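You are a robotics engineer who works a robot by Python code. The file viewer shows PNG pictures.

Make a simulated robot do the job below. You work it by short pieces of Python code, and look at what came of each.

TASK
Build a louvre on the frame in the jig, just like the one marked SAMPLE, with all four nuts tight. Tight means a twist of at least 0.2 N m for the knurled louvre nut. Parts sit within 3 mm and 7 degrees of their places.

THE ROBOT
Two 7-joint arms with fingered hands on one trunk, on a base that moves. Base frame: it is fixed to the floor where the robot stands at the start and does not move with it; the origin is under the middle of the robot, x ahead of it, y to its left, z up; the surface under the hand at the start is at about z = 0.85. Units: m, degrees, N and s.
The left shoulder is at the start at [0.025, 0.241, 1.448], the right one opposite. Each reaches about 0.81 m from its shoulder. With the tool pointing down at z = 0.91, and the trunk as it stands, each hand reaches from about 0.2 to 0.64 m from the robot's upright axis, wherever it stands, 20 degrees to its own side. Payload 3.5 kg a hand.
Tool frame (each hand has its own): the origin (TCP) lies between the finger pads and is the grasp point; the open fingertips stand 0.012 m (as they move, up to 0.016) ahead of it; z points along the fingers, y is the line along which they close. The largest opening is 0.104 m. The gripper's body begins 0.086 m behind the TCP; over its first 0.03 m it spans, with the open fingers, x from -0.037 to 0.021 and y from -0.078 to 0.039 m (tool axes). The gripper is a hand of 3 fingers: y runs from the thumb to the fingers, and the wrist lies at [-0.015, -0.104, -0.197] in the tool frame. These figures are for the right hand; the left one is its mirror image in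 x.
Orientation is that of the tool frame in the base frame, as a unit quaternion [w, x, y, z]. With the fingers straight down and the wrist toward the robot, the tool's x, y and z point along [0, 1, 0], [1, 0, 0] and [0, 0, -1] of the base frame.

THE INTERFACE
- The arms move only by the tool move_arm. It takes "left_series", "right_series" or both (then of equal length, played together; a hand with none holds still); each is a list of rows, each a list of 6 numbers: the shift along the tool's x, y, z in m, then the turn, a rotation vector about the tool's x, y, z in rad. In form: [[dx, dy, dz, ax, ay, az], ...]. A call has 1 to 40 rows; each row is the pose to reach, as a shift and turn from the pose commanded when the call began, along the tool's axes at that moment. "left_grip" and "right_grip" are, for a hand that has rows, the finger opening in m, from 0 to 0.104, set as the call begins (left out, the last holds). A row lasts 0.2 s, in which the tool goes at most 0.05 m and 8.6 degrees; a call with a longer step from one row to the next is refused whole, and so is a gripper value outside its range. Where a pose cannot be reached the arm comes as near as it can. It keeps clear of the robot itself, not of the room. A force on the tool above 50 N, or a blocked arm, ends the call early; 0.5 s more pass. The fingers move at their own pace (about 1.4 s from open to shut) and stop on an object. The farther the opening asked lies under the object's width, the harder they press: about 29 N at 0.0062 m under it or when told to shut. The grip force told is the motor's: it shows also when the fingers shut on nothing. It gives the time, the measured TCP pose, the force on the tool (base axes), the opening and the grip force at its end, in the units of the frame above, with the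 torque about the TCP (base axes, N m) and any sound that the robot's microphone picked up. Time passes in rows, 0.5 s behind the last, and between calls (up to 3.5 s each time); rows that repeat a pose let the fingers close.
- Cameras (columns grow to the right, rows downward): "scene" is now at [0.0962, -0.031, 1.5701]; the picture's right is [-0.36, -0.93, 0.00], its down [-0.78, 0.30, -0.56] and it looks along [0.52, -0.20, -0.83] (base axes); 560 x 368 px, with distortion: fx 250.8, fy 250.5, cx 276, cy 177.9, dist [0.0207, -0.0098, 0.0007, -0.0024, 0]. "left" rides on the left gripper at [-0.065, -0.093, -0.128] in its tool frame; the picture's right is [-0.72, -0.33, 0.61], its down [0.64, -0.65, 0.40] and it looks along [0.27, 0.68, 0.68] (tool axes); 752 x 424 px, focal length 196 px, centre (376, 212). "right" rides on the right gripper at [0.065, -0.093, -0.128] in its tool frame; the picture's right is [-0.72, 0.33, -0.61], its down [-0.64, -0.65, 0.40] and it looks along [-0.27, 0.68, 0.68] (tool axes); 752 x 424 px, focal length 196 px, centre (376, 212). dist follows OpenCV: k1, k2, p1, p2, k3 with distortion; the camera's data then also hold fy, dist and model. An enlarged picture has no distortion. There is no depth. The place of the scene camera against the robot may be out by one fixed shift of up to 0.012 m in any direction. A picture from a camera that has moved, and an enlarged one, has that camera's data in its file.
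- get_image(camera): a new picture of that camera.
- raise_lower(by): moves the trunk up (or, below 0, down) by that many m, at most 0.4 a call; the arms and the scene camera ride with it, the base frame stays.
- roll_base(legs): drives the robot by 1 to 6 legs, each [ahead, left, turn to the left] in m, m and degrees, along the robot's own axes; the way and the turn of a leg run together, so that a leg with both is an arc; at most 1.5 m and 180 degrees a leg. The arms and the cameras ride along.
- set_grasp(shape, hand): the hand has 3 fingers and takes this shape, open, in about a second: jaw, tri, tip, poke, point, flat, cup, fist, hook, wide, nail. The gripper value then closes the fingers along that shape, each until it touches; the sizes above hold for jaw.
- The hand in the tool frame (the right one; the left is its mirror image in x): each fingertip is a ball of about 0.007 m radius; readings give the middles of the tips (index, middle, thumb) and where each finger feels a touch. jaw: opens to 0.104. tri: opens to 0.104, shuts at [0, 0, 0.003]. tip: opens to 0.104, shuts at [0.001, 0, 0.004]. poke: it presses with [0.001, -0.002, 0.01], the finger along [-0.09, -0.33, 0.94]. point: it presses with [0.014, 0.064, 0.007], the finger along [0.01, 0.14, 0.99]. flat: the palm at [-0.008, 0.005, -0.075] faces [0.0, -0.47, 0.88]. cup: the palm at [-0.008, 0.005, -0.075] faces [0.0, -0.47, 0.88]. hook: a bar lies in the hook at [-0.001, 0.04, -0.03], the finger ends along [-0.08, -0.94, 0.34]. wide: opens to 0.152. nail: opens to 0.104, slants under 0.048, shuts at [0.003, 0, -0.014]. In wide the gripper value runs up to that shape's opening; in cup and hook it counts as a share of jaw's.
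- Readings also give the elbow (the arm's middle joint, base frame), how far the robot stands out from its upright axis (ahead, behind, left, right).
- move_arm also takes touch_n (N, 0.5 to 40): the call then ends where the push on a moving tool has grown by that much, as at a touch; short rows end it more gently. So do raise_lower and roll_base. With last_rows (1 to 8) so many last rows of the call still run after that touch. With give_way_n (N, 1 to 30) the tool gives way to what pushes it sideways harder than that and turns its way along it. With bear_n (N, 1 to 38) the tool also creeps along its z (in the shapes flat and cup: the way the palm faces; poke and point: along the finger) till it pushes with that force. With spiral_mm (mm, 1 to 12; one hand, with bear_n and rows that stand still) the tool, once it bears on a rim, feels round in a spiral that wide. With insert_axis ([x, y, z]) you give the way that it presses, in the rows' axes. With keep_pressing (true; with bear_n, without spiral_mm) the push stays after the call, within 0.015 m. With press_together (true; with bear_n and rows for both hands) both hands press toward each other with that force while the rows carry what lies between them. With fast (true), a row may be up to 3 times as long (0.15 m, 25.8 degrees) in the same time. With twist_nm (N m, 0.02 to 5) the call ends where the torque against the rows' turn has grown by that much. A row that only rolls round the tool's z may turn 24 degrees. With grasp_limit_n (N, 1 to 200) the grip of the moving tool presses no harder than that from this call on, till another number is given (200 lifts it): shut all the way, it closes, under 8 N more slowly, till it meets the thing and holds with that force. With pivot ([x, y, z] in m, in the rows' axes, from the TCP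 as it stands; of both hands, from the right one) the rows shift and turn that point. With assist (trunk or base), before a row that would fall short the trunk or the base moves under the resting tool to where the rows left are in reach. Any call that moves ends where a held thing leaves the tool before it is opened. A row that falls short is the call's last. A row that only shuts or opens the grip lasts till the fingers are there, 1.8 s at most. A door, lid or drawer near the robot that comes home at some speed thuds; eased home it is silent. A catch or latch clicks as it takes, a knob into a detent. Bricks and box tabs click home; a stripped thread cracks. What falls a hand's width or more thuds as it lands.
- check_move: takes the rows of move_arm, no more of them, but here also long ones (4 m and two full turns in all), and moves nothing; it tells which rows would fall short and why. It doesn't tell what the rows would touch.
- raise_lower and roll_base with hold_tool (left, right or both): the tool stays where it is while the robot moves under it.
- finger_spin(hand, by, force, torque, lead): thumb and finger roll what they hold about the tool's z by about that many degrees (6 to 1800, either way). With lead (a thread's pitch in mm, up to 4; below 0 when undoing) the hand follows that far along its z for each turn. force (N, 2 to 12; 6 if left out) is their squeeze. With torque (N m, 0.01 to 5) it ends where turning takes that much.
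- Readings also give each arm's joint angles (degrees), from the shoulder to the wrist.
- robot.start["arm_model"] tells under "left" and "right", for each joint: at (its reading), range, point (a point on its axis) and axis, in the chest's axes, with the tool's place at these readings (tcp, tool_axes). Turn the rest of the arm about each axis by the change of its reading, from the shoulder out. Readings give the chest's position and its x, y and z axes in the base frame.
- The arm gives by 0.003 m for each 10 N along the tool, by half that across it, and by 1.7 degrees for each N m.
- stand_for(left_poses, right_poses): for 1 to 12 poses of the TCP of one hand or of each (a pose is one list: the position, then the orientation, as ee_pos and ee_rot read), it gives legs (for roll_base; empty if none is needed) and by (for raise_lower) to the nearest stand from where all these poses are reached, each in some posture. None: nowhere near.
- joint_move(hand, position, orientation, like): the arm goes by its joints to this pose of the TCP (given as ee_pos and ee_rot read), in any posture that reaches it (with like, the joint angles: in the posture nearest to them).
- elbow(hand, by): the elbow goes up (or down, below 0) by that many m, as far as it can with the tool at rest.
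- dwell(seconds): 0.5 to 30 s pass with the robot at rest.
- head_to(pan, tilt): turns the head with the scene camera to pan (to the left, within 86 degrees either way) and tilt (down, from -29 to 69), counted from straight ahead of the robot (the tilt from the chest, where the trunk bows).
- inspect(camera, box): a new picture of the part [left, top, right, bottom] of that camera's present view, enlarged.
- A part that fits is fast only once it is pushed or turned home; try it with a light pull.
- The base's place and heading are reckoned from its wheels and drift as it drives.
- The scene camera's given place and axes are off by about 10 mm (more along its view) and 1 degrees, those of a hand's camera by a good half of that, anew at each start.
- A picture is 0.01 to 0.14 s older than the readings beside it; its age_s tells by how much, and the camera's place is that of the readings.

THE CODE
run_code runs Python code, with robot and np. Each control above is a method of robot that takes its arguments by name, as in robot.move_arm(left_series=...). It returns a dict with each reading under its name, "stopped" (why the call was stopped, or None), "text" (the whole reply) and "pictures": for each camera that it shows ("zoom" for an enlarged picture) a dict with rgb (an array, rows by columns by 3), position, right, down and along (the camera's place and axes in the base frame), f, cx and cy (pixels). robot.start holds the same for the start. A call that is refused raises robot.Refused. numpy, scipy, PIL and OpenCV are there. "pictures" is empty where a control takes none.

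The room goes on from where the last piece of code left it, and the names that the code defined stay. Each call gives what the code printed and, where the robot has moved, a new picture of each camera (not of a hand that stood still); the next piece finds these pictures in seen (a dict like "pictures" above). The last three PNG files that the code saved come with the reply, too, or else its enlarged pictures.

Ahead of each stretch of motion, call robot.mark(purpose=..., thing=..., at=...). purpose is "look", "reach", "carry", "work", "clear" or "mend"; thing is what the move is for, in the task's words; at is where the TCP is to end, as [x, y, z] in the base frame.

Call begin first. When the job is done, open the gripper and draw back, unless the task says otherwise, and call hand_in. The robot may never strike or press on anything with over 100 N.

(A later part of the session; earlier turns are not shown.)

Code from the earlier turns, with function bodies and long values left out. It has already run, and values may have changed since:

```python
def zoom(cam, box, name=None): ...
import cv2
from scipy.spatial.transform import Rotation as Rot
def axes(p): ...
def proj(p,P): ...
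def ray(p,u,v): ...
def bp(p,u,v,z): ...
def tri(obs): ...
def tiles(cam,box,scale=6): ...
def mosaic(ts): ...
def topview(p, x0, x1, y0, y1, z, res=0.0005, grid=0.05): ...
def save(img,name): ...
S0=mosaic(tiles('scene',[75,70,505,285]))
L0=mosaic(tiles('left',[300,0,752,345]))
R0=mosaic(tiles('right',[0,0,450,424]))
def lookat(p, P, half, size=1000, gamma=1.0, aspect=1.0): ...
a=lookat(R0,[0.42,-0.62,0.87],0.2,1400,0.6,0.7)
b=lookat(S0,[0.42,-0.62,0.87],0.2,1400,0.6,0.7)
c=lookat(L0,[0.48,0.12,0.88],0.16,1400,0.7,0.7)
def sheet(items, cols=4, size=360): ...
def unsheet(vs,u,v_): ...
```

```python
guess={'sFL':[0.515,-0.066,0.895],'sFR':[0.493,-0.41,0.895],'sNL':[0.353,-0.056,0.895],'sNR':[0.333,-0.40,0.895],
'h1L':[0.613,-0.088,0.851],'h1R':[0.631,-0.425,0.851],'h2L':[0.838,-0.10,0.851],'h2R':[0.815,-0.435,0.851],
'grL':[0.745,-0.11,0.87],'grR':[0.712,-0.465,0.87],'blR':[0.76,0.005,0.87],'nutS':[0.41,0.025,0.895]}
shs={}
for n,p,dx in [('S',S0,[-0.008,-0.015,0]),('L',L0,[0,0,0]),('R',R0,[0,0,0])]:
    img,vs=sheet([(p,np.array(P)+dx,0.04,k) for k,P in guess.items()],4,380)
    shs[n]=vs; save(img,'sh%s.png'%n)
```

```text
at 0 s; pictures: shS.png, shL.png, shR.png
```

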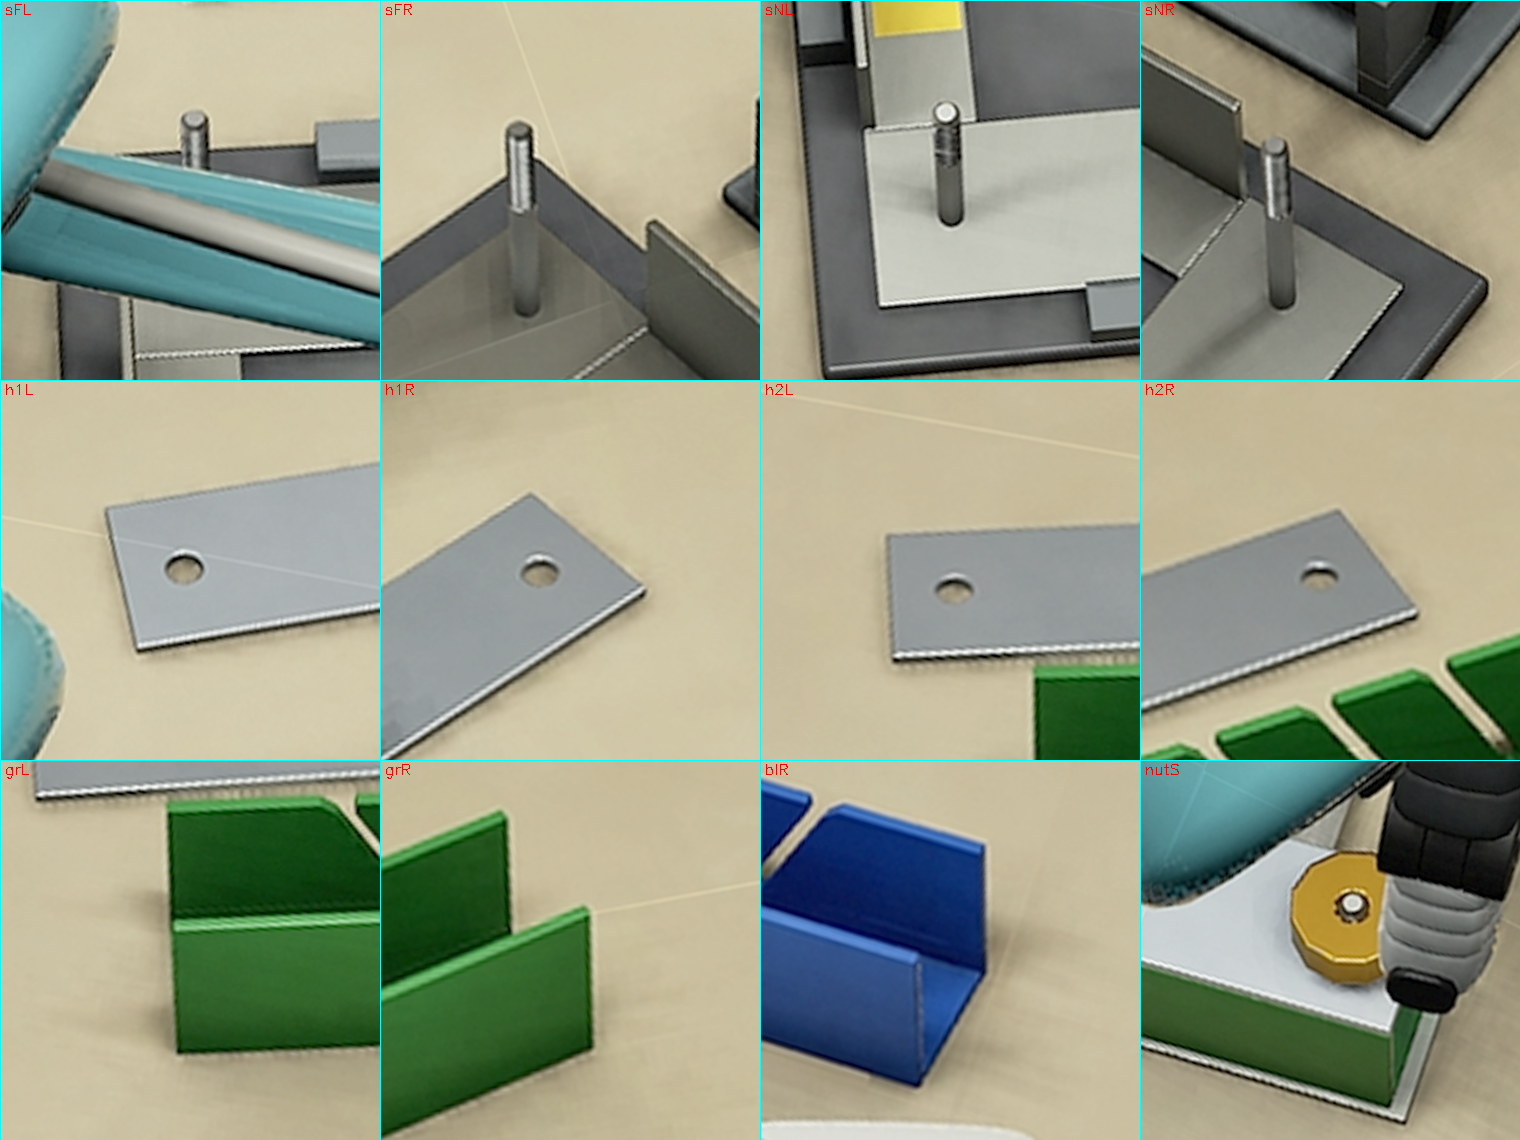

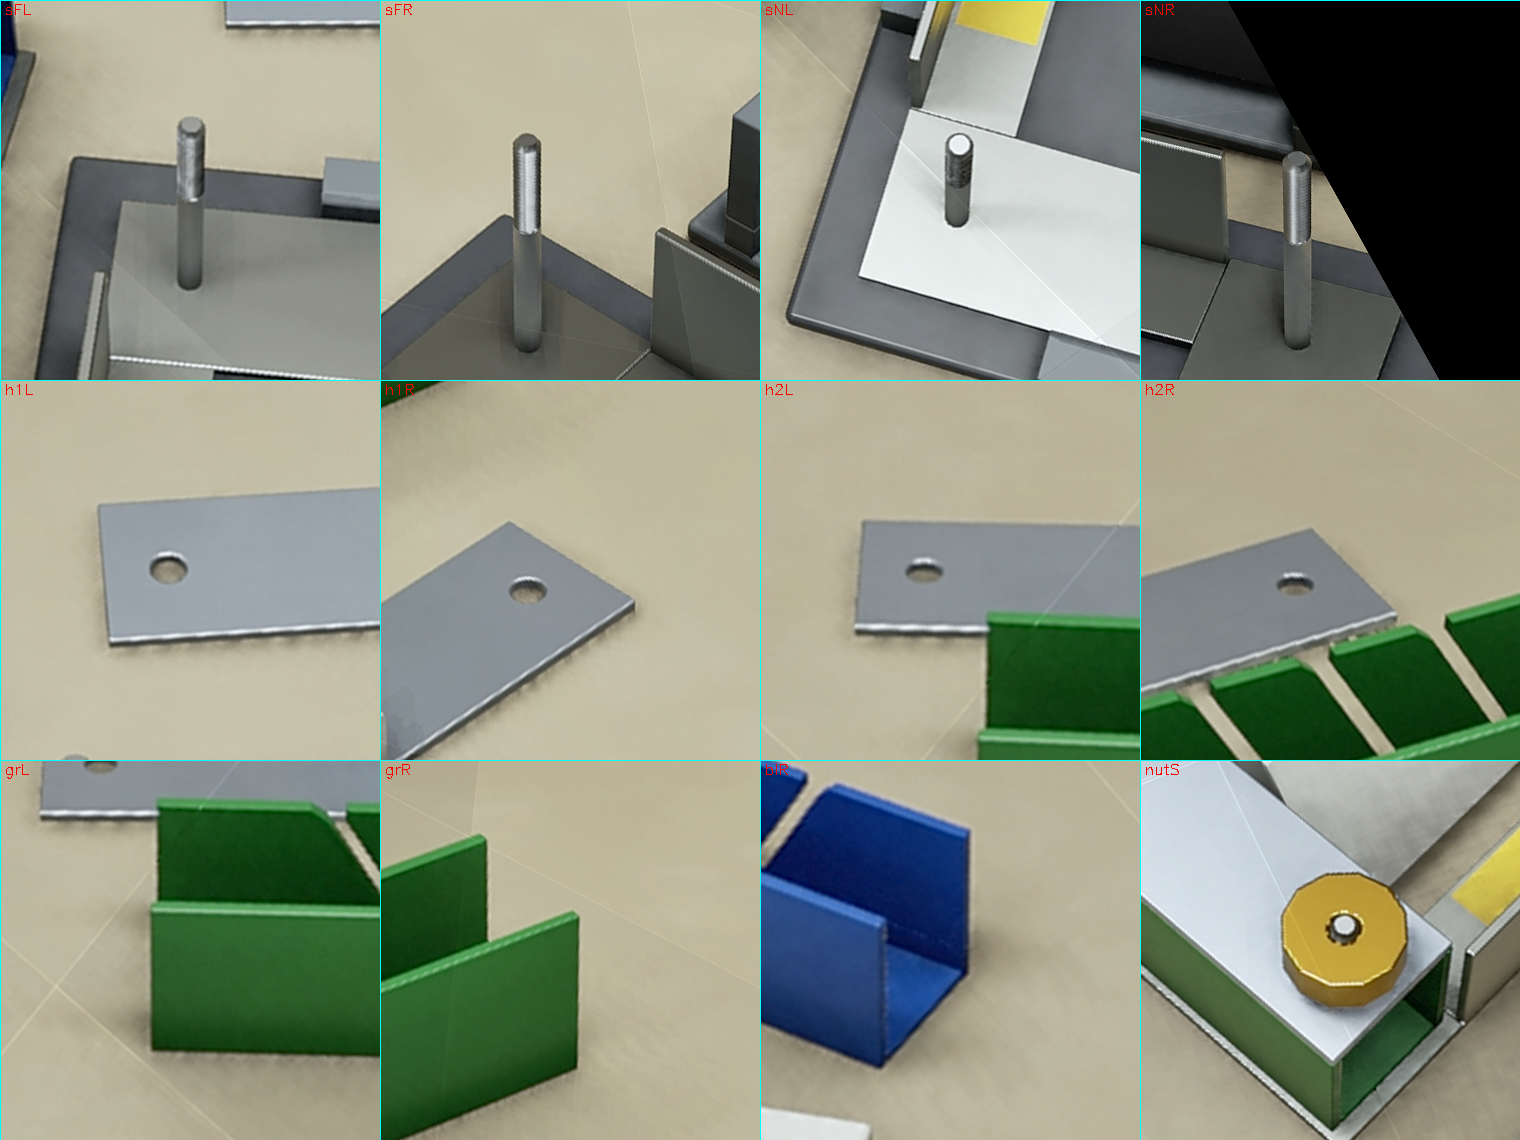

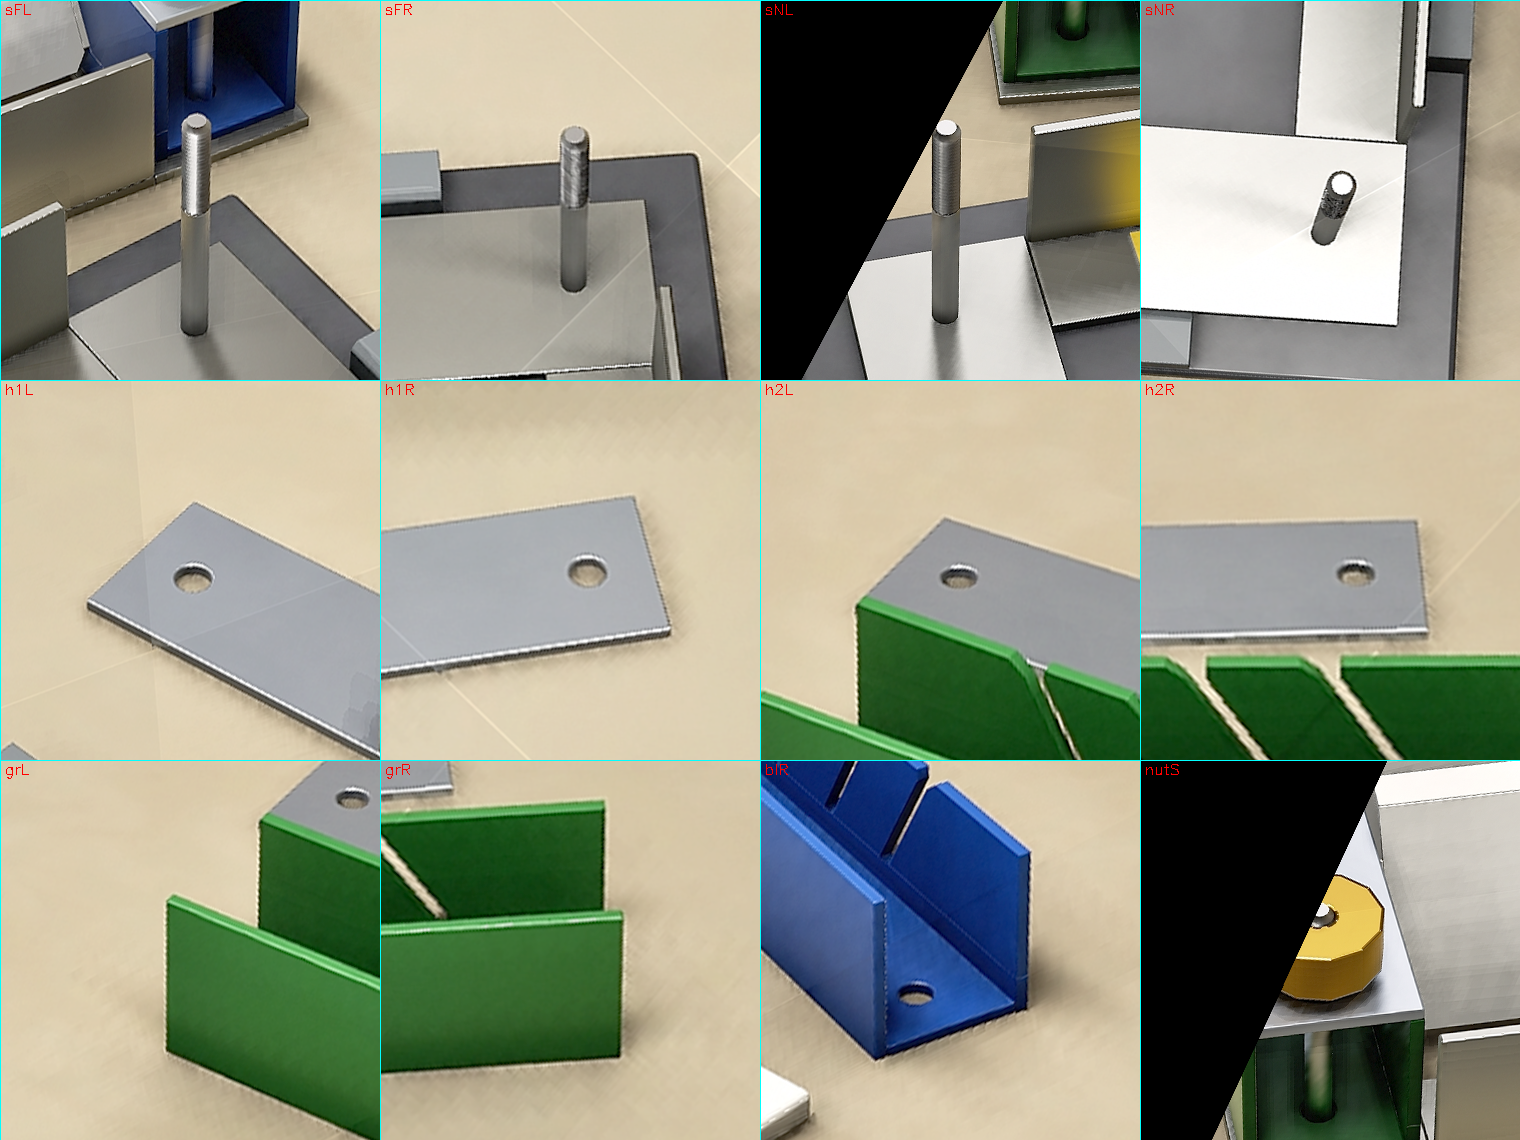

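```python
from scipy.optimize import least_squares
OBS=[]  # (pic, name, uv, sigma_px)
S0.update(cam='scene',stand=0,id='S0'); L0.update(cam='left',stand=0,id='L0'); R0.update(cam='right',stand=0,id='R0')
def addobs(vs,picks,sig=0.7):
    for k,(u,v) in picks.items():
        p,uv=unsheet(vs,u,v); OBS.append((p,k,uv,sig))
addobs(shs['S'],{'sFL':(194,118),'sFR':(519,129),'sNL':(946,113),'sNR':(1274,145),'h1L':(184,567),'h1R':(540,570),'h2L':(954,588),'h2R':(1319,574),
 'gLft':(168,801),'gLnb':(178,1052),'gRft':(504,812),'gRnb':(592,1048),'bRft':(985,845),'bRnb':(919,1086),'nutS':(1352,903),
 'c1Lf':(106,509),'c1Rf':(531,492),'c2Lf':(886,535),'c2Rf':(1339,510),'fNL':(880,304),'fNR':(1402,287),'bFR':(526,307),'bNL':(951,215),'bNR':(1282,299)})
addobs(shs['L'],{'sFL':(191,124),'sFR':(527,140),'sNL':(959,144),'sNR':(1297,158),'h1L':(169,568),'h1R':(528,589),'h2L':(924,570),'h2R':(1295,583),
 'gLft':(158,799),'gLnb':(152,1049),'gRft':(483,835),'gRnb':(577,1067),'bRft':(969,829),'bRnb':(881,1067),'nutS':(1345,925),
 'c1Lf':(98,505),'c1Rf':(510,521),'c2Lf':(862,521),'c2Rf':(1312,529),'fNL':(860,275),'bFL':(189,281),'bFR':(528,344),'bNL':(956,216),'bNR':(1298,340),'fFL':(122,201)})
addobs(shs['R'],{'sFL':(197,121),'sFR':(575,134),'sNL':(946,127),'sNR':(1343,184),'h1L':(194,577),'h1R':(587,571),'h2L':(959,576),'h2R':(1356,572),
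 'gLft':(265,813),'gLnb':(167,1052),'gRft':(604,800),'gRnb':(620,1056),'bRft':(1030,850),'bRnb':(877,1059),'nutS':(1321,910),
 'c1Lf':(195,502),'c1Rf':(635,496),'c2Lf':(945,518),'c2Rf':(1417,520),'fNR':(1397,324),'bFL':(194,328),'bFR':(573,282),'bNL':(945,314),'bNR':(1324,233),'fFL':(220,241),'fFR':(644,200)})
CAL={c:np.zeros(6) for c in ['scene','left','right']}; STAND={0:np.zeros(3)}; PIC={}; PTS={}
def Tstand(s):
    return Rot.from_rotvec([0,0,s[2]]).as_matrix(),np.array([s[0],s[1],0])
def corr(p,cal=None,st=None,pn=None):
    cal=CAL[p['cam']] if cal is None else cal; st=STAND.get(p['stand'],np.zeros(3)) if st is None else st
    pn=PIC.get(p.get('id'),np.zeros(6)) if pn is None else pn
    A=axes(p).T; pos=p['position']+A@cal[:3]+pn[:3]; A=Rot.from_rotvec(pn[3:]).as_matrix()@A@Rot.from_rotvec(cal[3:]).as_matrix()
    Rs,ts=Tstand(st); pos=Rs@pos+ts; A=Rs@A
    q=dict(p); q.update(position=pos,right=A[:,0],down=A[:,1],along=A[:,2],raw=p); return q
CONS=[]  # functions of the points -> residual list
def BA(verbose=True):
    names=sorted({k for _,k,_,_ in OBS if sum(1 for o in OBS if o[1]==k)>=2})
    pics={}
    for p,k,uv,s in OBS:
        if k in names: pics.setdefault(p['id'],(p,[]))[1].append((names.index(k),uv,s))
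    for k in names:
        if k not in PTS: PTS[k]=tri([(corr(p),*uv) for p,kk,uv,s in OBS if kk==k])[0]
    cams=list(CAL); sts=sorted({p['stand'] for p,_ in pics.values()}-{0}); ids=list(pics)
    x0=np.concatenate([CAL[c] for c in cams]+[STAND.get(s,np.zeros(3)) for s in sts]+[PIC.get(i,np.zeros(6)) for i in ids]+[PTS[k] for k in names])
    o1=18;o2=o1+3*len(sts);o3=o2+6*len(ids)
    pre={i:(np.array([o[0] for o in ob]),np.array([o[1] for o in ob]),np.array([o[2] for o in ob])) for i,(p,ob) in pics.items()}
    def f(x,det=False):
        r=[];P=x[o3:].reshape(-1,3);dd={}
        for j,c in enumerate(cams):
            sp,sr=(0.008,0.015) if c=='scene' else (0.004,0.008)
            r+= [x[6*j:6*j+3]/sp,x[6*j+3:6*j+6]/sr]
        for j,s in enumerate(sts): r.append(x[o1+3*j:o1+3*j+3]/np.array([.02,.02,.03]))
        for j,i in enumerate(ids):
            p=pics[i][0]; pn=x[o2+6*j:o2+6*j+6]; r+=[pn[:3]/0.0004,pn[3:]/0.0015]
            c=cams.index(p['cam']); st=np.zeros(3) if p['stand']==0 else x[o1+3*sts.index(p['stand']):][:3]
            q=corr(p,x[6*c:6*c+6],st,pn); ix,uv,s=pre[i]
            e=(proj(q,P[ix])-uv); dd[i]=(ix,e); r.append((e/s[:,None]).ravel())
        D=dict(zip(names,P))
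        for cf in CONS: r.append(np.atleast_1d(cf(D)))
        return dd if det else np.concatenate(r)
    sol=least_squares(f,x0,x_scale=0.001,loss='soft_l1',f_scale=2.0); x=sol.x
    for j,c in enumerate(cams): CAL[c]=x[6*j:6*j+6]
    for j,s in enumerate(sts): STAND[s]=x[o1+3*j:o1+3*j+3]
    for j,i in enumerate(ids): PIC[i]=x[o2+6*j:o2+6*j+6]
    for k,P in zip(names,x[o3:].reshape(-1,3)): PTS[k]=P
    if verbose:
        sd=np.sqrt(np.diag(np.linalg.pinv(sol.jac.T@sol.jac)))
        for j,c in enumerate(cams): print(c,CAL[c][:3]*1000,np.degrees(CAL[c][3:]),'sd',(sd[6*j:6*j+3]*1000).round(1),np.degrees(sd[6*j+3:6*j+6]).round(2))
        for s in sts: print('stand',s,STAND[s][:2]*1000,np.degrees(STAND[s][2]))
        for i,(ix,e) in f(x,True).items():
            n=np.linalg.norm(e,axis=1); print(i,'rms %.2f'%np.sqrt((n**2).mean()),'worst',names[ix[n.argmax()]],'%.1f'%n.max(),'pn',(PIC[i][:3]*1000).round(1),np.degrees(PIC[i][3:]).round(2))
def level(keys,s=0.0002):
    def c(D):
        z=np.array([D[k][2] for k in keys]); return (z-z.mean())/s
    return c
CONS+=[level(['sFL','sFR','sNL','sNR']),level(['h1L','h1R','h2L','h2R','c1Lf','c1Rf','c2Lf','c2Rf']),level(['gLft','gRft','bRft']),level(['gLnb','gRnb','bRnb'])]
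BA()
for k,v in PTS.items(): print(k,v)
D=lambda a,b: np.linalg.norm(PTS[a]-PTS[b])
print(D('sFL','sFR'),D('sNL','sNR'),D('sFL','sNL'),D('sFR','sNR'),D('h1L','h1R'),D('h2L','h2R'),D('gLft','gRft'),D('c1Lf','c1Rf'))
```

```text
scene [  6.2693   1.2829 -10.5165] [ 0.1287 -1.1346  0.3237] sd [3.7 3.2 6.6] [0.14 0.21 0.27]
left [-0.8996 -2.8164 -3.9979] [0.056  0.5643 0.0145] sd [3.1 3.4 3.5] [0.21 0.17 0.22]
right [-5.9759 -1.0586  5.7839] [0.1502 0.3231 0.0321] sd [4.  3.3 3.8] [0.21 0.17 0.22]
S0 rms 0.36 worst gLft 0.9 pn [-0. -0.  0.] [ 0.01 -0.    0.  ]
L0 rms 0.31 worst sNL 0.7 pn [-0. -0.  0.] [-0.01  0.01 -0.01]
R0 rms 0.36 worst gLnb 0.9 pn [ 0.   0.  -0.1] [-0.   -0.01 -0.  ]
bFL [ 0.515  -0.0721  0.8562]
bFR [ 0.4935 -0.4078  0.8569]
bNL [ 0.3551 -0.062   0.8561]
bNR [ 0.3339 -0.3982  0.8563]
bRft [ 0.7794 -0.0033  0.8865]
bRnb [0.7452 0.0103 0.8466]
c1Lf [ 0.6325 -0.0758  0.8487]
c1Rf [ 0.6529 -0.4391  0.8488]
c2Lf [ 0.8577 -0.0901  0.8488]
c2Rf [ 0.8333 -0.4532  0.8488]
fFL [ 0.5358 -0.0556  0.8566]
fNL [ 0.3364 -0.0434  0.8567]
fNR [ 0.3134 -0.4148  0.8552]
gLft [ 0.7752 -0.1126  0.8866]
gLnb [ 0.7387 -0.1093  0.8465]
gRft [ 0.739  -0.4747  0.8866]
gRnb [ 0.7029 -0.4711  0.8466]
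h1L [ 0.6144 -0.0905  0.8488]
h1R [ 0.6333 -0.4265  0.8488]
h2L [ 0.8391 -0.1026  0.8488]
h2R [ 0.8171 -0.4386  0.8488]
nutS [0.4096 0.017  0.9093]
sFL [ 0.5152 -0.0722  0.9175]
sFR [ 0.4939 -0.4082  0.9175]
sNL [ 0.3551 -0.062   0.9176]
sNR [ 0.3339 -0.3983  0.9175]
0.3366812641953826 0.3369963159169517 0.16047209390111833 0.16027296997627158 0.3364996660378968 0.3367192982762202 0.36389781286502687 0.3638898747561536
at 0 s; pictures: none, as the robot has not moved
```

```python
def planeview(p,O,U,V,ur,vr,res=0.0002,gamma=0.7,tick=0.01):
    # image right = U, image up = V
    us=np.arange(ur[0],ur[1],res); vs=np.arange(vr[1],vr[0],-res)
    A,B=np.meshgrid(us,vs)
    P=np.array(O)[None]+A.reshape(-1,1)*np.array(U)[None]+B.reshape(-1,1)*np.array(V)[None]
    uv=proj(p,P).astype(np.float32)
    img=cv2.remap(p['rgb'],uv[:,0].reshape(A.shape),uv[:,1].reshape(A.shape),cv2.INTER_CUBIC)
    img=np.ascontiguousarray((255*(img/255.)**gamma).astype(np.uint8))
    if tick:
        for g in np.arange(np.ceil(ur[0]/tick),ur[1]/tick)*tick:
            c=int(round((g-ur[0])/res)); cv2.line(img,(c,0),(c,8),(255,0,0),1); cv2.putText(img,'%d'%round(g*1000),(c-10,20),0,0.33,(255,0,0),1)
        for g in np.arange(np.ceil(vr[0]/tick),vr[1]/tick)*tick:
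            r=int(round((vr[1]-g)/res)); cv2.line(img,(0,r),(8,r),(255,0,0),1); cv2.putText(img,'%d'%round(g*1000),(10,r+4),0,0.33,(255,0,0),1)
    return img
nrm=lambda v: np.array(v,float)/np.linalg.norm(v)
Z=np.array([0,0,1.]); ZT=0.8466
U=nrm(PTS['gRft']-PTS['gLft']); N=np.cross(Z,U); print(U,N)
O=(PTS['gRft']+PTS['gLft'])/2-0.003*N; O[2]=ZT
ims=[planeview(corr(p),O,U,Z,(-0.19,0.19),(-0.005,0.05),0.00022) for p in [S0,L0,R0]]
save(np.vstack(ims),'a.png')
save(planeview(corr(R0),[0.41,-0.65,0.8966],[0,-1,0],[1,0,0],(-0.21,0.21),(-0.11,0.11),0.00025),'b.png')
save(planeview(corr(S0),[0.41,-0.65,0.8966],[0,-1,0],[1,0,0],(-0.21,0.21),(-0.11,0.11),0.00025),'c.png')
```

```text
[-0.0995 -0.995  -0.0001] [ 0.995  -0.0995  0.    ]
at 0 s; pictures: a.png, b.png, c.png
```

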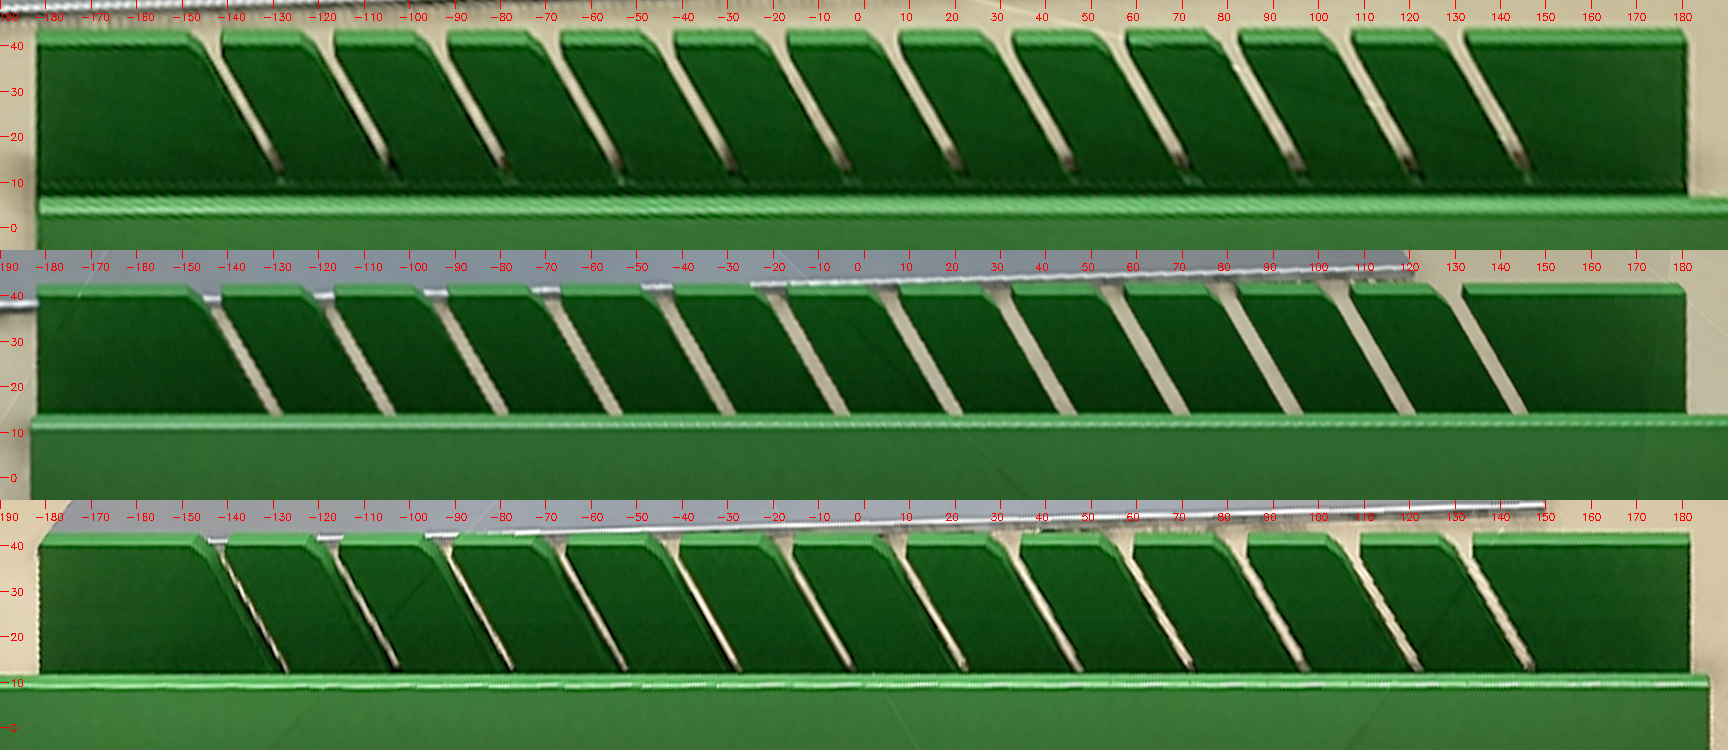

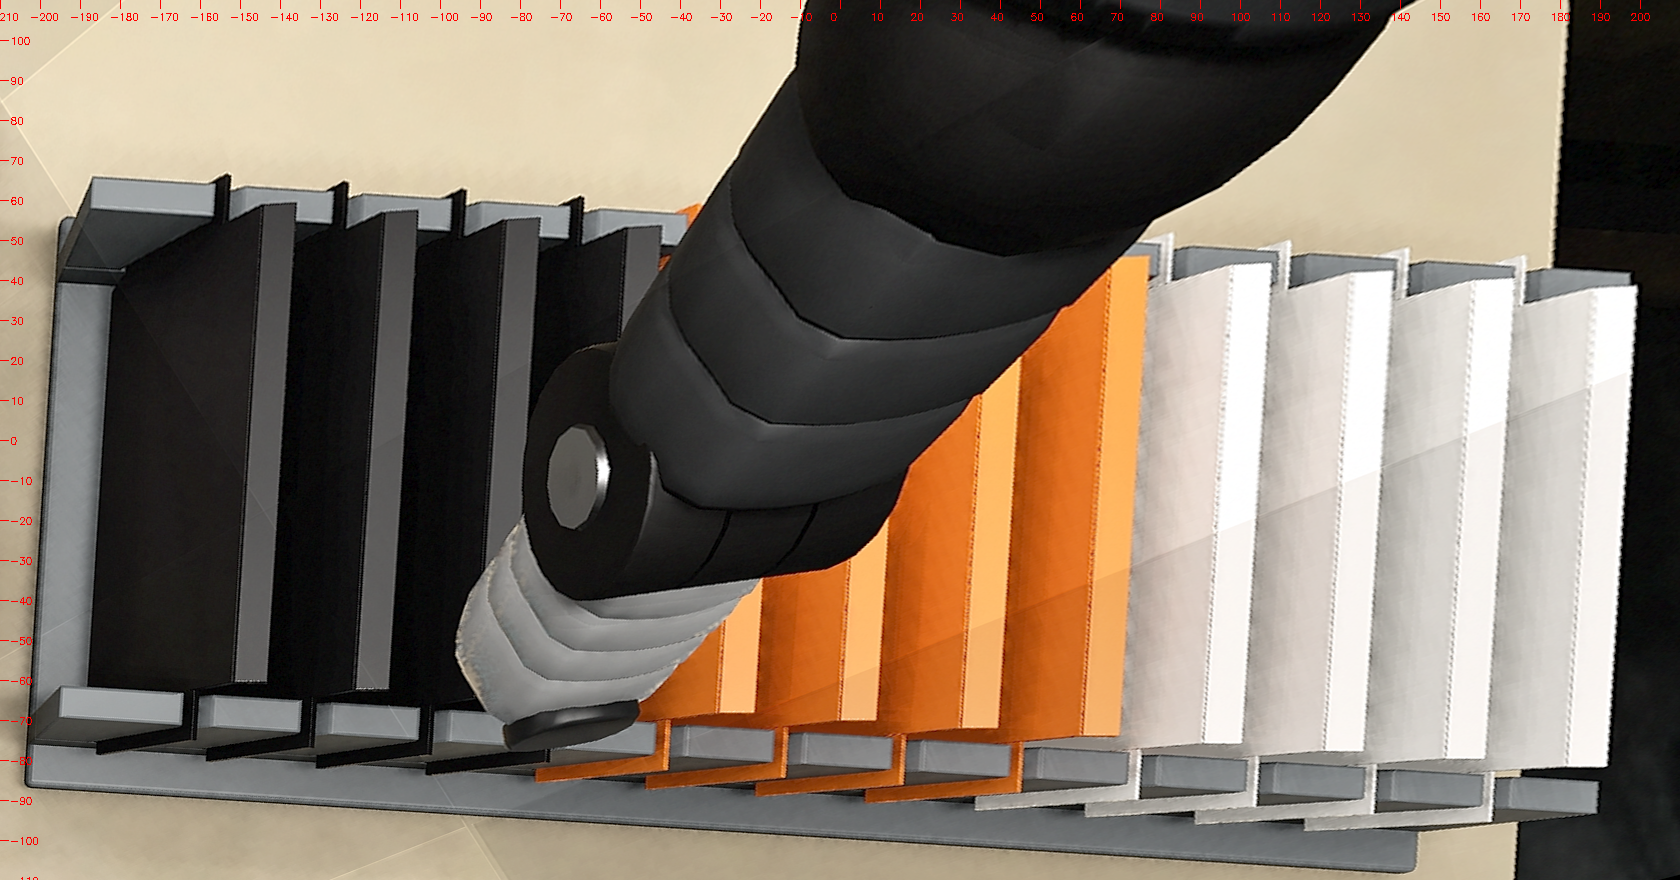

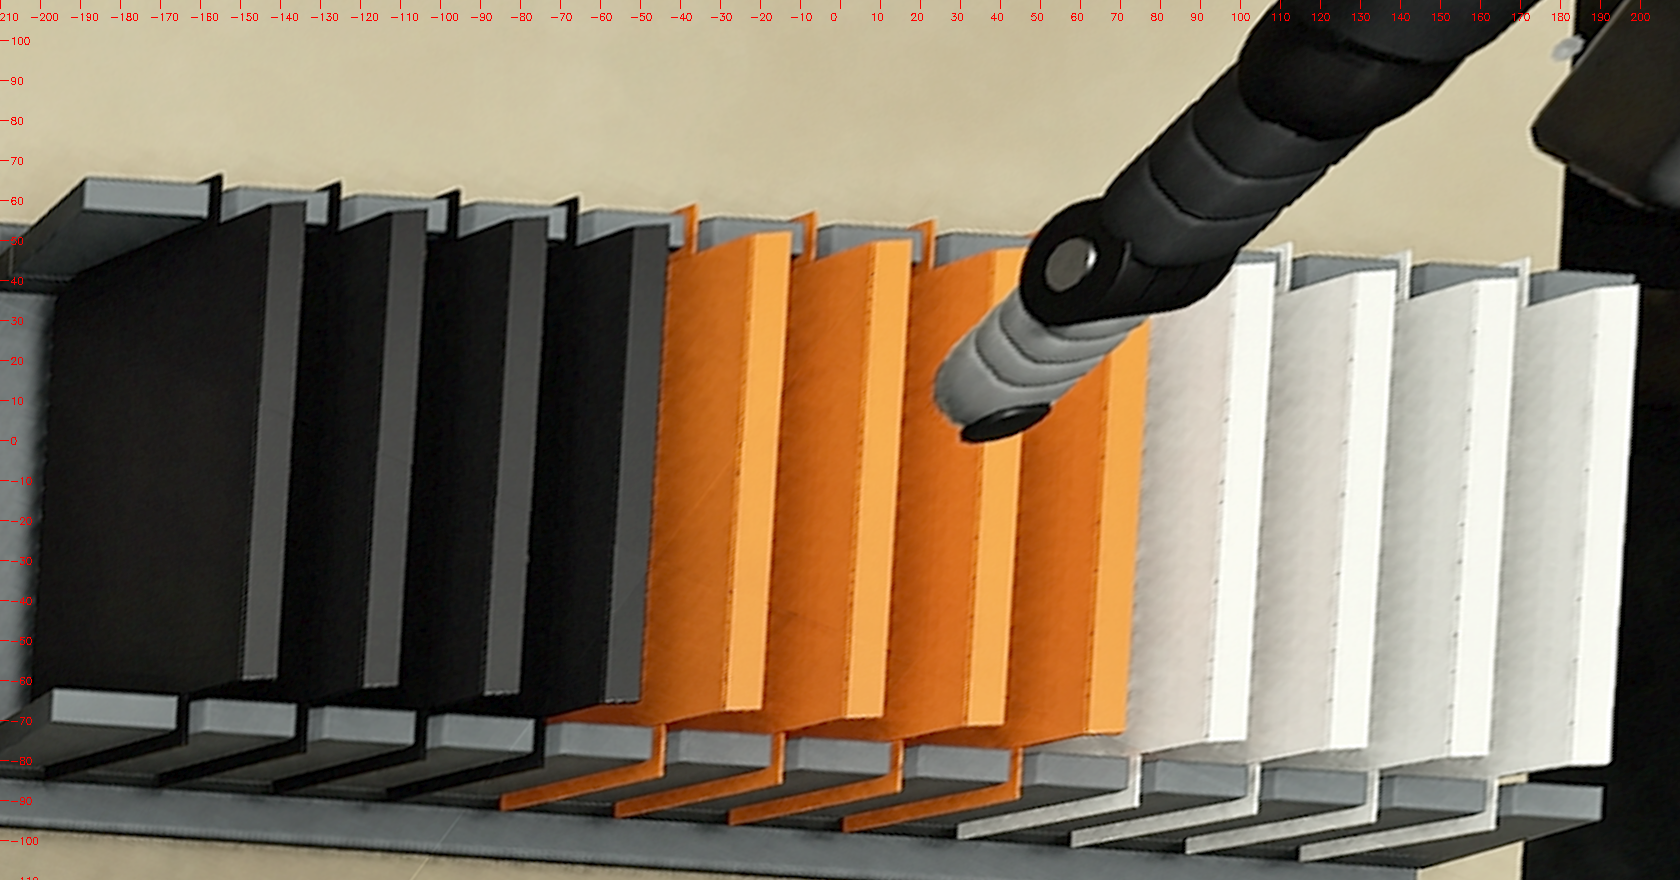

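```python
a=zoom('left',[440,240,752,424],'a.png')
b=zoom('right',[0,200,380,424],'b.png')
c=zoom('scene',[60,180,560,368],'c.png')
pl=robot.start['pictures']['left']; pr=robot.start['pictures']['right']
for z in [0.1,0.2,0.3]:
    print(z,[bp(pl,u,v,z)[:2].round(3) for u,v in [(512,410),(513,370),(545,341),(600,339),(670,365),(735,420)]])
    print(z,[bp(pr,u,v,z)[:2].round(3) for u,v in [(2,271),(60,278),(100,320),(85,380),(40,420)]])
s=corr(S0)
print([bp(s,u,v,ZT).round(3) for u,v in [(158,409),(1875,35),(2507,700),(680,1275),(66,1275)]])
```

```text
0.1 [array([0.096, 0.25 ]), array([0.195, 0.157]), array([ 0.232, -0.02 ]), array([ 0.172, -0.176]), array([ 0.058, -0.268]), array([-0.069, -0.272])]
0.1 [array([0.184, 0.171]), array([0.225, 0.066]), array([ 0.174, -0.115]), array([ 0.044, -0.225]), array([-0.047, -0.222])]
0.2 [array([0.109, 0.222]), array([0.2  , 0.137]), array([ 0.233, -0.025]), array([ 0.179, -0.168]), array([ 0.074, -0.252]), array([-0.042, -0.256])]
0.2 [array([0.191, 0.125]), array([0.228, 0.029]), array([ 0.182, -0.137]), array([ 0.063, -0.238]), array([-0.021, -0.235])]
0.3 [array([0.122, 0.194]), array([0.205, 0.117]), array([ 0.235, -0.03 ]), array([ 0.186, -0.16 ]), array([ 0.091, -0.236]), array([-0.015, -0.24 ])]
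0.3 [array([0.197, 0.079]), array([ 0.231, -0.008]), array([ 0.189, -0.159]), array([ 0.081, -0.25 ]), array([ 0.005, -0.248])]
[array([0.983, 0.38 , 0.847]), array([ 0.898, -0.913,  0.847]), array([ 0.244, -0.872,  0.847]), array([0.31 , 0.147, 0.847]), array([0.413, 0.416, 0.847])]
at 0 s; pictures: a.png, b.png, c.png
```

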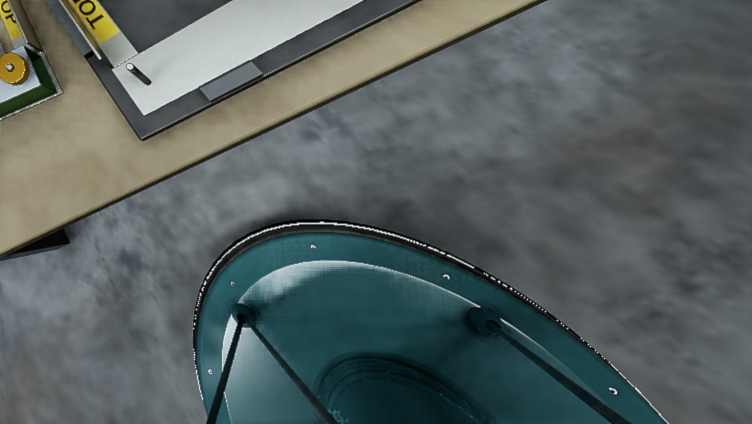

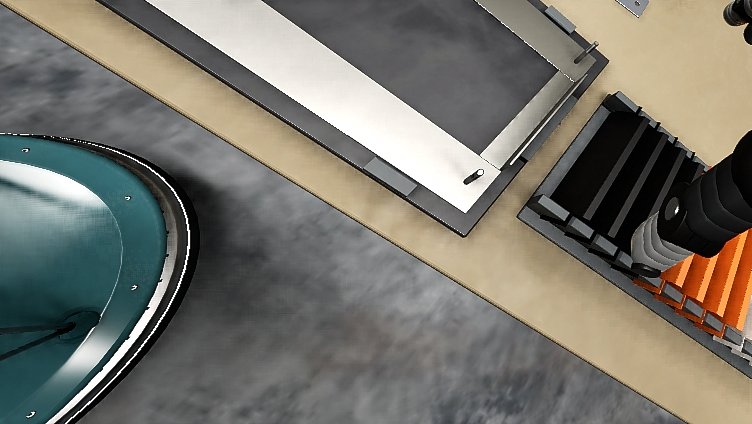

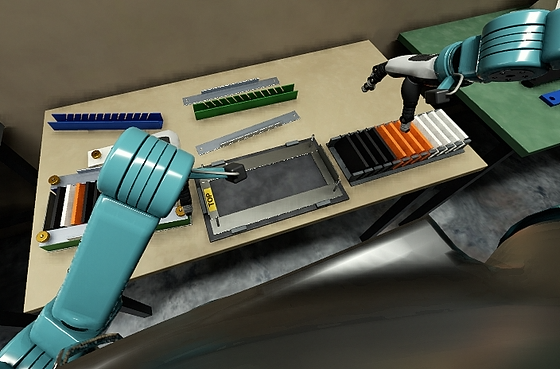

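```python
AM=robot.start['arm_model']
ST=dict(robot.start)
def q2R(q): return Rot.from_quat([q[1],q[2],q[3],q[0]]).as_matrix()
def R2q(R):
    q=Rot.from_matrix(R).as_quat(); return [float(q[3]),float(q[0]),float(q[1]),float(q[2])]
RD=np.array([[0,1,0],[1,0,0],[0,0,-1.]]).T
def Rz(a): return Rot.from_euler('z',a,degrees=True).as_matrix()
def Rx(a): return Rot.from_euler('x',a,degrees=True).as_matrix()
def Ry(a): return Rot.from_euler('y',a,degrees=True).as_matrix()
def down(yaw): return Rz(yaw)@RD
def fk(h,q):
    m=AM[h]; R=np.eye(3); t=np.zeros(3); pts=[]
    for i in range(7):
        a=nrm(m['axis'][i]); p=np.array(m['point'][i]); pts.append(R@p+t)
        Ri=Rot.from_rotvec(a*np.radians(q[i]-m['at'][i])).as_matrix()
        t=t+R@(p-Ri@p); R=R@Ri
    u,s,vt=np.linalg.svd(np.array(m['tool_axes']).T)
    return R@np.array(m['tcp'])+t, R@(u@vt), np.array(pts)
def pose(h,st=None):
    st=st or ST; return np.array(st[h+'_ee_pos']),q2R(st[h+'_ee_rot'])
def rowto(P0,R0,P,R): return [float(x) for x in np.r_[R0.T@(np.array(P)-P0),Rot.from_matrix(R0.T@R).as_rotvec()]]
P0,Rr0=pose('right')
for tgt in [[0.25,-0.05,0.95],[0.2,-0.0,0.9],[0.1,0,0.75]]:
    rows=[rowto(P0,Rr0,P0+(np.array(tgt)-P0)*s,down(0)) for s in np.linspace(0.1,1,10)]
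    r=robot.check_move(right_series=rows); print(r['text']); print(r.keys())
```

```text
every row is in reach
right fingertips at the last pose, as now bent (base frame): [[0.308, -0.045, 0.946], [0.309, -0.062, 0.945], [0.191, -0.051, 0.946]]
dict_keys(['stopped', 'text', 'every row is in reach', 'right fingertips at the last pose, as now bent (base frame)', 'pictures'])
every row is in reach
right fingertips at the last pose, as now bent (base frame): [[0.258, 0.005, 0.895], [0.259, -0.012, 0.894], [0.141, -0.001, 0.896]]
dict_keys(['stopped', 'text', 'every row is in reach', 'right fingertips at the last pose, as now bent (base frame)', 'pictures'])
right hand would fall short: row 8, 9, 10 (row 8: the arm would meet the robot's body; short by 0.024 m and 0.0 degrees; no clear posture reaches the last pose from here; it does with the base -0.1 m ahead and 0.0 to the left and the trunk moved by -0.15; with assist the robot looks for a place from which the rows are in reach)
right fingertips at the last pose, as now bent (base frame): [[0.158, 0.005, 0.745], [0.159, -0.012, 0.744], [0.041, -0.001, 0.746]]
dict_keys(['stopped', 'text', 'right hand would fall short', 'right fingertips at the last pose, as now bent (base frame)', 'pictures'])
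at 0 s; pictures: scene
```

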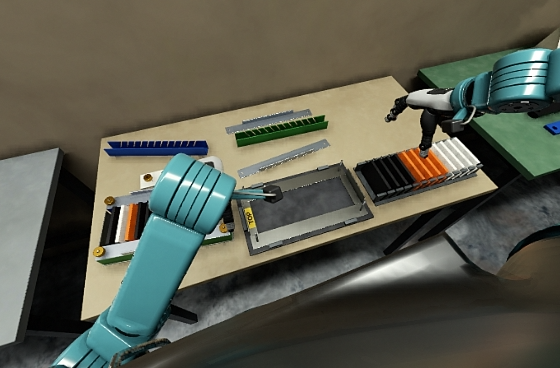

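```python
import re
def chk(h,poses,st=None):
    P0,R0_=pose(h,st)
    rows=[rowto(P0,R0_,P,R) for P,R in poses]
    r=robot.check_move(**{h+'_series':rows}); return r['text'].split('\n')[0]
for z in [1.15,1.1,1.05,1.0,0.95,0.9,0.85,0.8,0.75,0.72]:
    xs=np.arange(0.36,0.02,-0.01)
    poses=[([0.36,-0.25,max(z,0.9)],down(0)),([0.34,-0.1,max(z,0.8)],down(0))]+[([x,0.0,z],down(0)) for x in xs]
    t=chk('right',poses); 
    rows=re.findall(r'\d+',t.split('(')[0]); 
    print(z,[round(xs[int(i)-3],2) for i in rows if int(i)>=3][:40:3],t[t.find('('):][:110])
```

```text
1.15 [np.float64(0.36), np.float64(0.33), np.float64(0.3), np.float64(0.27), np.float64(0.24), np.float64(0.21), np.float64(0.18), np.float64(0.15), np.float64(0.12), np.float64(0.09), np.float64(0.06), np.float64(0.03)] (row 2: the arm would meet the other arm; short by 0.013 m and 0.0 degrees; no clear posture reaches the last 
1.1 [np.float64(0.36), np.float64(0.33), np.float64(0.3), np.float64(0.27), np.float64(0.24), np.float64(0.21), np.float64(0.18), np.float64(0.15), np.float64(0.12), np.float64(0.09), np.float64(0.06), np.float64(0.03)] (row 2: the arm would meet the other arm; short by 0.017 m and 0.0 degrees; no clear posture reaches the last 
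1.05 [np.float64(0.36), np.float64(0.29), np.float64(0.26), np.float64(0.23), np.float64(0.2), np.float64(0.17), np.float64(0.14), np.float64(0.11), np.float64(0.08), np.float64(0.05)] (row 3: the arm would meet the other arm; short by 0.034 m and 0.0 degrees; no clear posture reaches the last 
1.0 [np.float64(0.36), np.float64(0.33), np.float64(0.27), np.float64(0.24), np.float64(0.21), np.float64(0.18), np.float64(0.15), np.float64(0.12), np.float64(0.09), np.float64(0.06), np.float64(0.03)] (row 3: the arm would meet the other arm; short by 0.04 m and 0.0 degrees; no clear posture reaches the last p
0.95 [np.float64(0.36), np.float64(0.33), np.float64(0.22), np.float64(0.19), np.float64(0.16), np.float64(0.13), np.float64(0.1), np.float64(0.07), np.float64(0.04)] (row 3: the arm would meet the other arm; short by 0.032 m and 0.0 degrees; no clear posture reaches the last 
0.9 [np.float64(0.19), np.float64(0.16), np.float64(0.13), np.float64(0.1), np.float64(0.07), np.float64(0.04)] (row 20: the arm would meet the robot's body; short by 0.01 m and 0.0 degrees; no clear posture reaches the la
0.85 [np.float64(0.19), np.float64(0.16), np.float64(0.13), np.float64(0.1), np.float64(0.07), np.float64(0.04)] (row 20: the arm would meet the robot's body; short by 0.008 m and 0.0 degrees; no clear posture reaches the l
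0.8 [np.float64(0.18), np.float64(0.15), np.float64(0.12), np.float64(0.09), np.float64(0.06), np.float64(0.03)] (row 21: the arm would meet the robot's body; short by 0.012 m and 0.0 degrees; no clear posture reaches the l
0.75 [np.float64(0.36), np.float64(0.33), np.float64(0.3), np.float64(0.27), np.float64(0.18), np.float64(0.15), np.float64(0.12), np.float64(0.09), np.float64(0.06), np.float64(0.03)] (row 3: the arm would meet the robot's body; short by 0.028 m and 0.0 degrees; no clear posture reaches the la
0.72 [np.float64(0.36), np.float64(0.33), np.float64(0.3), np.float64(0.27), np.float64(0.24), np.float64(0.21), np.float64(0.18), np.float64(0.15), np.float64(0.12), np.float64(0.09), np.float64(0.06), np.float64(0.03)] (row 3: the arm would meet the robot's body; short by 0.062 m and 0.0 degrees; no clear posture reaches the la
at 0 s; pictures: scene
```

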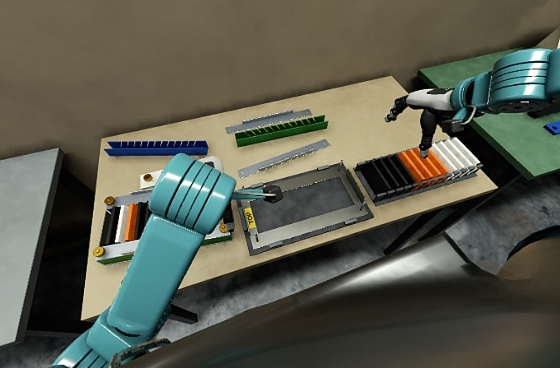

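```python
print(robot.start['left_ee_pos'],robot.start['left_ee_rot'],robot.start['left_joint angles'])
# frame coordinates: origin = middle of the four studs on the frame's top, u ahead (across), v left (along, toward TOP)
def frame_fit():
    S=np.array([PTS[k] for k in ['sFL','sFR','sNL','sNR']]); c=S.mean(0)
    v=(S[0]-S[1])+(S[2]-S[3]); yaw=np.degrees(np.arctan2(-v[0],v[1])); return c,yaw
FC,FY=frame_fit(); print(FC,FY)
sb=corr(S0)
bL=bp(sb,191,427,ZT+0.04); bR=PTS['bRft']; print(bL,bR,np.linalg.norm(bL-bR))
v=nrm(bL-bR); BY=np.degrees(np.arctan2(-v[0],v[1])); BC=(bL+bR)/2-0.018*Rz(BY)[:,0]; print('blue',BC,BY)
v=nrm(PTS['gLft']-PTS['gRft']); GY=np.degrees(np.arctan2(-v[0],v[1])); GC=(PTS['gLft']+PTS['gRft'])/2-0.018*Rz(GY)[:,0]; print('green',GC,GY)
print('legs',[bp(robot.start['pictures']['scene'],u,v,0).round(2) for u,v in [(385,252),(420,238),(195,320)]])
def virt(P,R,stand):
    bx,by,hd,zs=stand; st=ST; x,y,h=st['robot x, y, heading']; zc=st['chest position'][2]
    Pl=Rz(-hd)@(np.array(P)-[bx,by,zs]); return Rz(h)@Pl+[x,y,zc], Rz(h-hd)@R
def vchk(h,poses,stand,n=4):
    ps=[pose(h)]+[virt(P,R,stand) for P,R in poses]
    return chk(h,ps[1:])
for stand in [(0.12,-0.05,0,1.25),(0.12,-0.05,0,1.2),(0.13,-0.08,-5,1.2),(0.13,-0.05,-10,1.25),(0.13,-0.1,-15,1.25),(0.13,-0.05,-3.7,1.15)]:
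    print(stand)
    print('  L',vchk('left',[(BC*[1,1,0]+[-0.1,0,1.0],down(BY)),(BC*[1,1,0]+[0,0,0.96],down(BY)),(BC*[1,1,0]+[0,0,0.872],down(BY))],stand)[:150])
    print('  R',vchk('right',[(GC*[1,1,0]+[-0.1,0,1.0],down(GY)),(GC*[1,1,0]+[0,0,0.96],down(GY)),(GC*[1,1,0]+[0,0,0.872],down(GY))],stand)[:150])
```

```text
[0.3472, -0.0133, 1.1569] [0.0, 0.707, 0.707, 0.0] [20.9, -4.9, -52.6, 120.9, -17.8, -113.3, 43.7]
[ 0.4245 -0.2352  0.9175] -3.615209186604982
[0.9095 0.3376 0.8866] [ 0.7794 -0.0033  0.8865] 0.3648387468569392
blue [0.8276 0.1736 0.8866] -20.89340527082911
green [ 0.7392 -0.2919  0.8866] -5.709492336714152
legs [array([ 0.31, -0.85,  0.  ]), array([ 0.3 , -1.11,  0.  ]), array([ 0.37,  0.33, -0.  ])]
(0.12, -0.05, 0, 1.25)
  L left hand would fall short: row 2, 3 (row 2: the arm is stretched; short by 0.017 m and 0.0 degrees; the last pose is in reach with the trunk moved by
  R every row is in reach
(0.12, -0.05, 0, 1.2)
  L left hand would fall short: row 2, 3 (row 2: the arm is stretched; short by 0.011 m and 0.0 degrees; the last pose is in reach with the trunk moved by
  R every row is in reach
(0.13, -0.08, -5, 1.2)
  L every row is in reach
  R every row is in reach
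(0.13, -0.05, -10, 1.25)
  L every row is in reach
  R every row is in reach
(0.13, -0.1, -15, 1.25)
  L every row is in reach
  R every row is in reach
(0.13, -0.05, -3.7, 1.15)
  L every row is in reach
  R every row is in reach
at 0 s; pictures: scene
```

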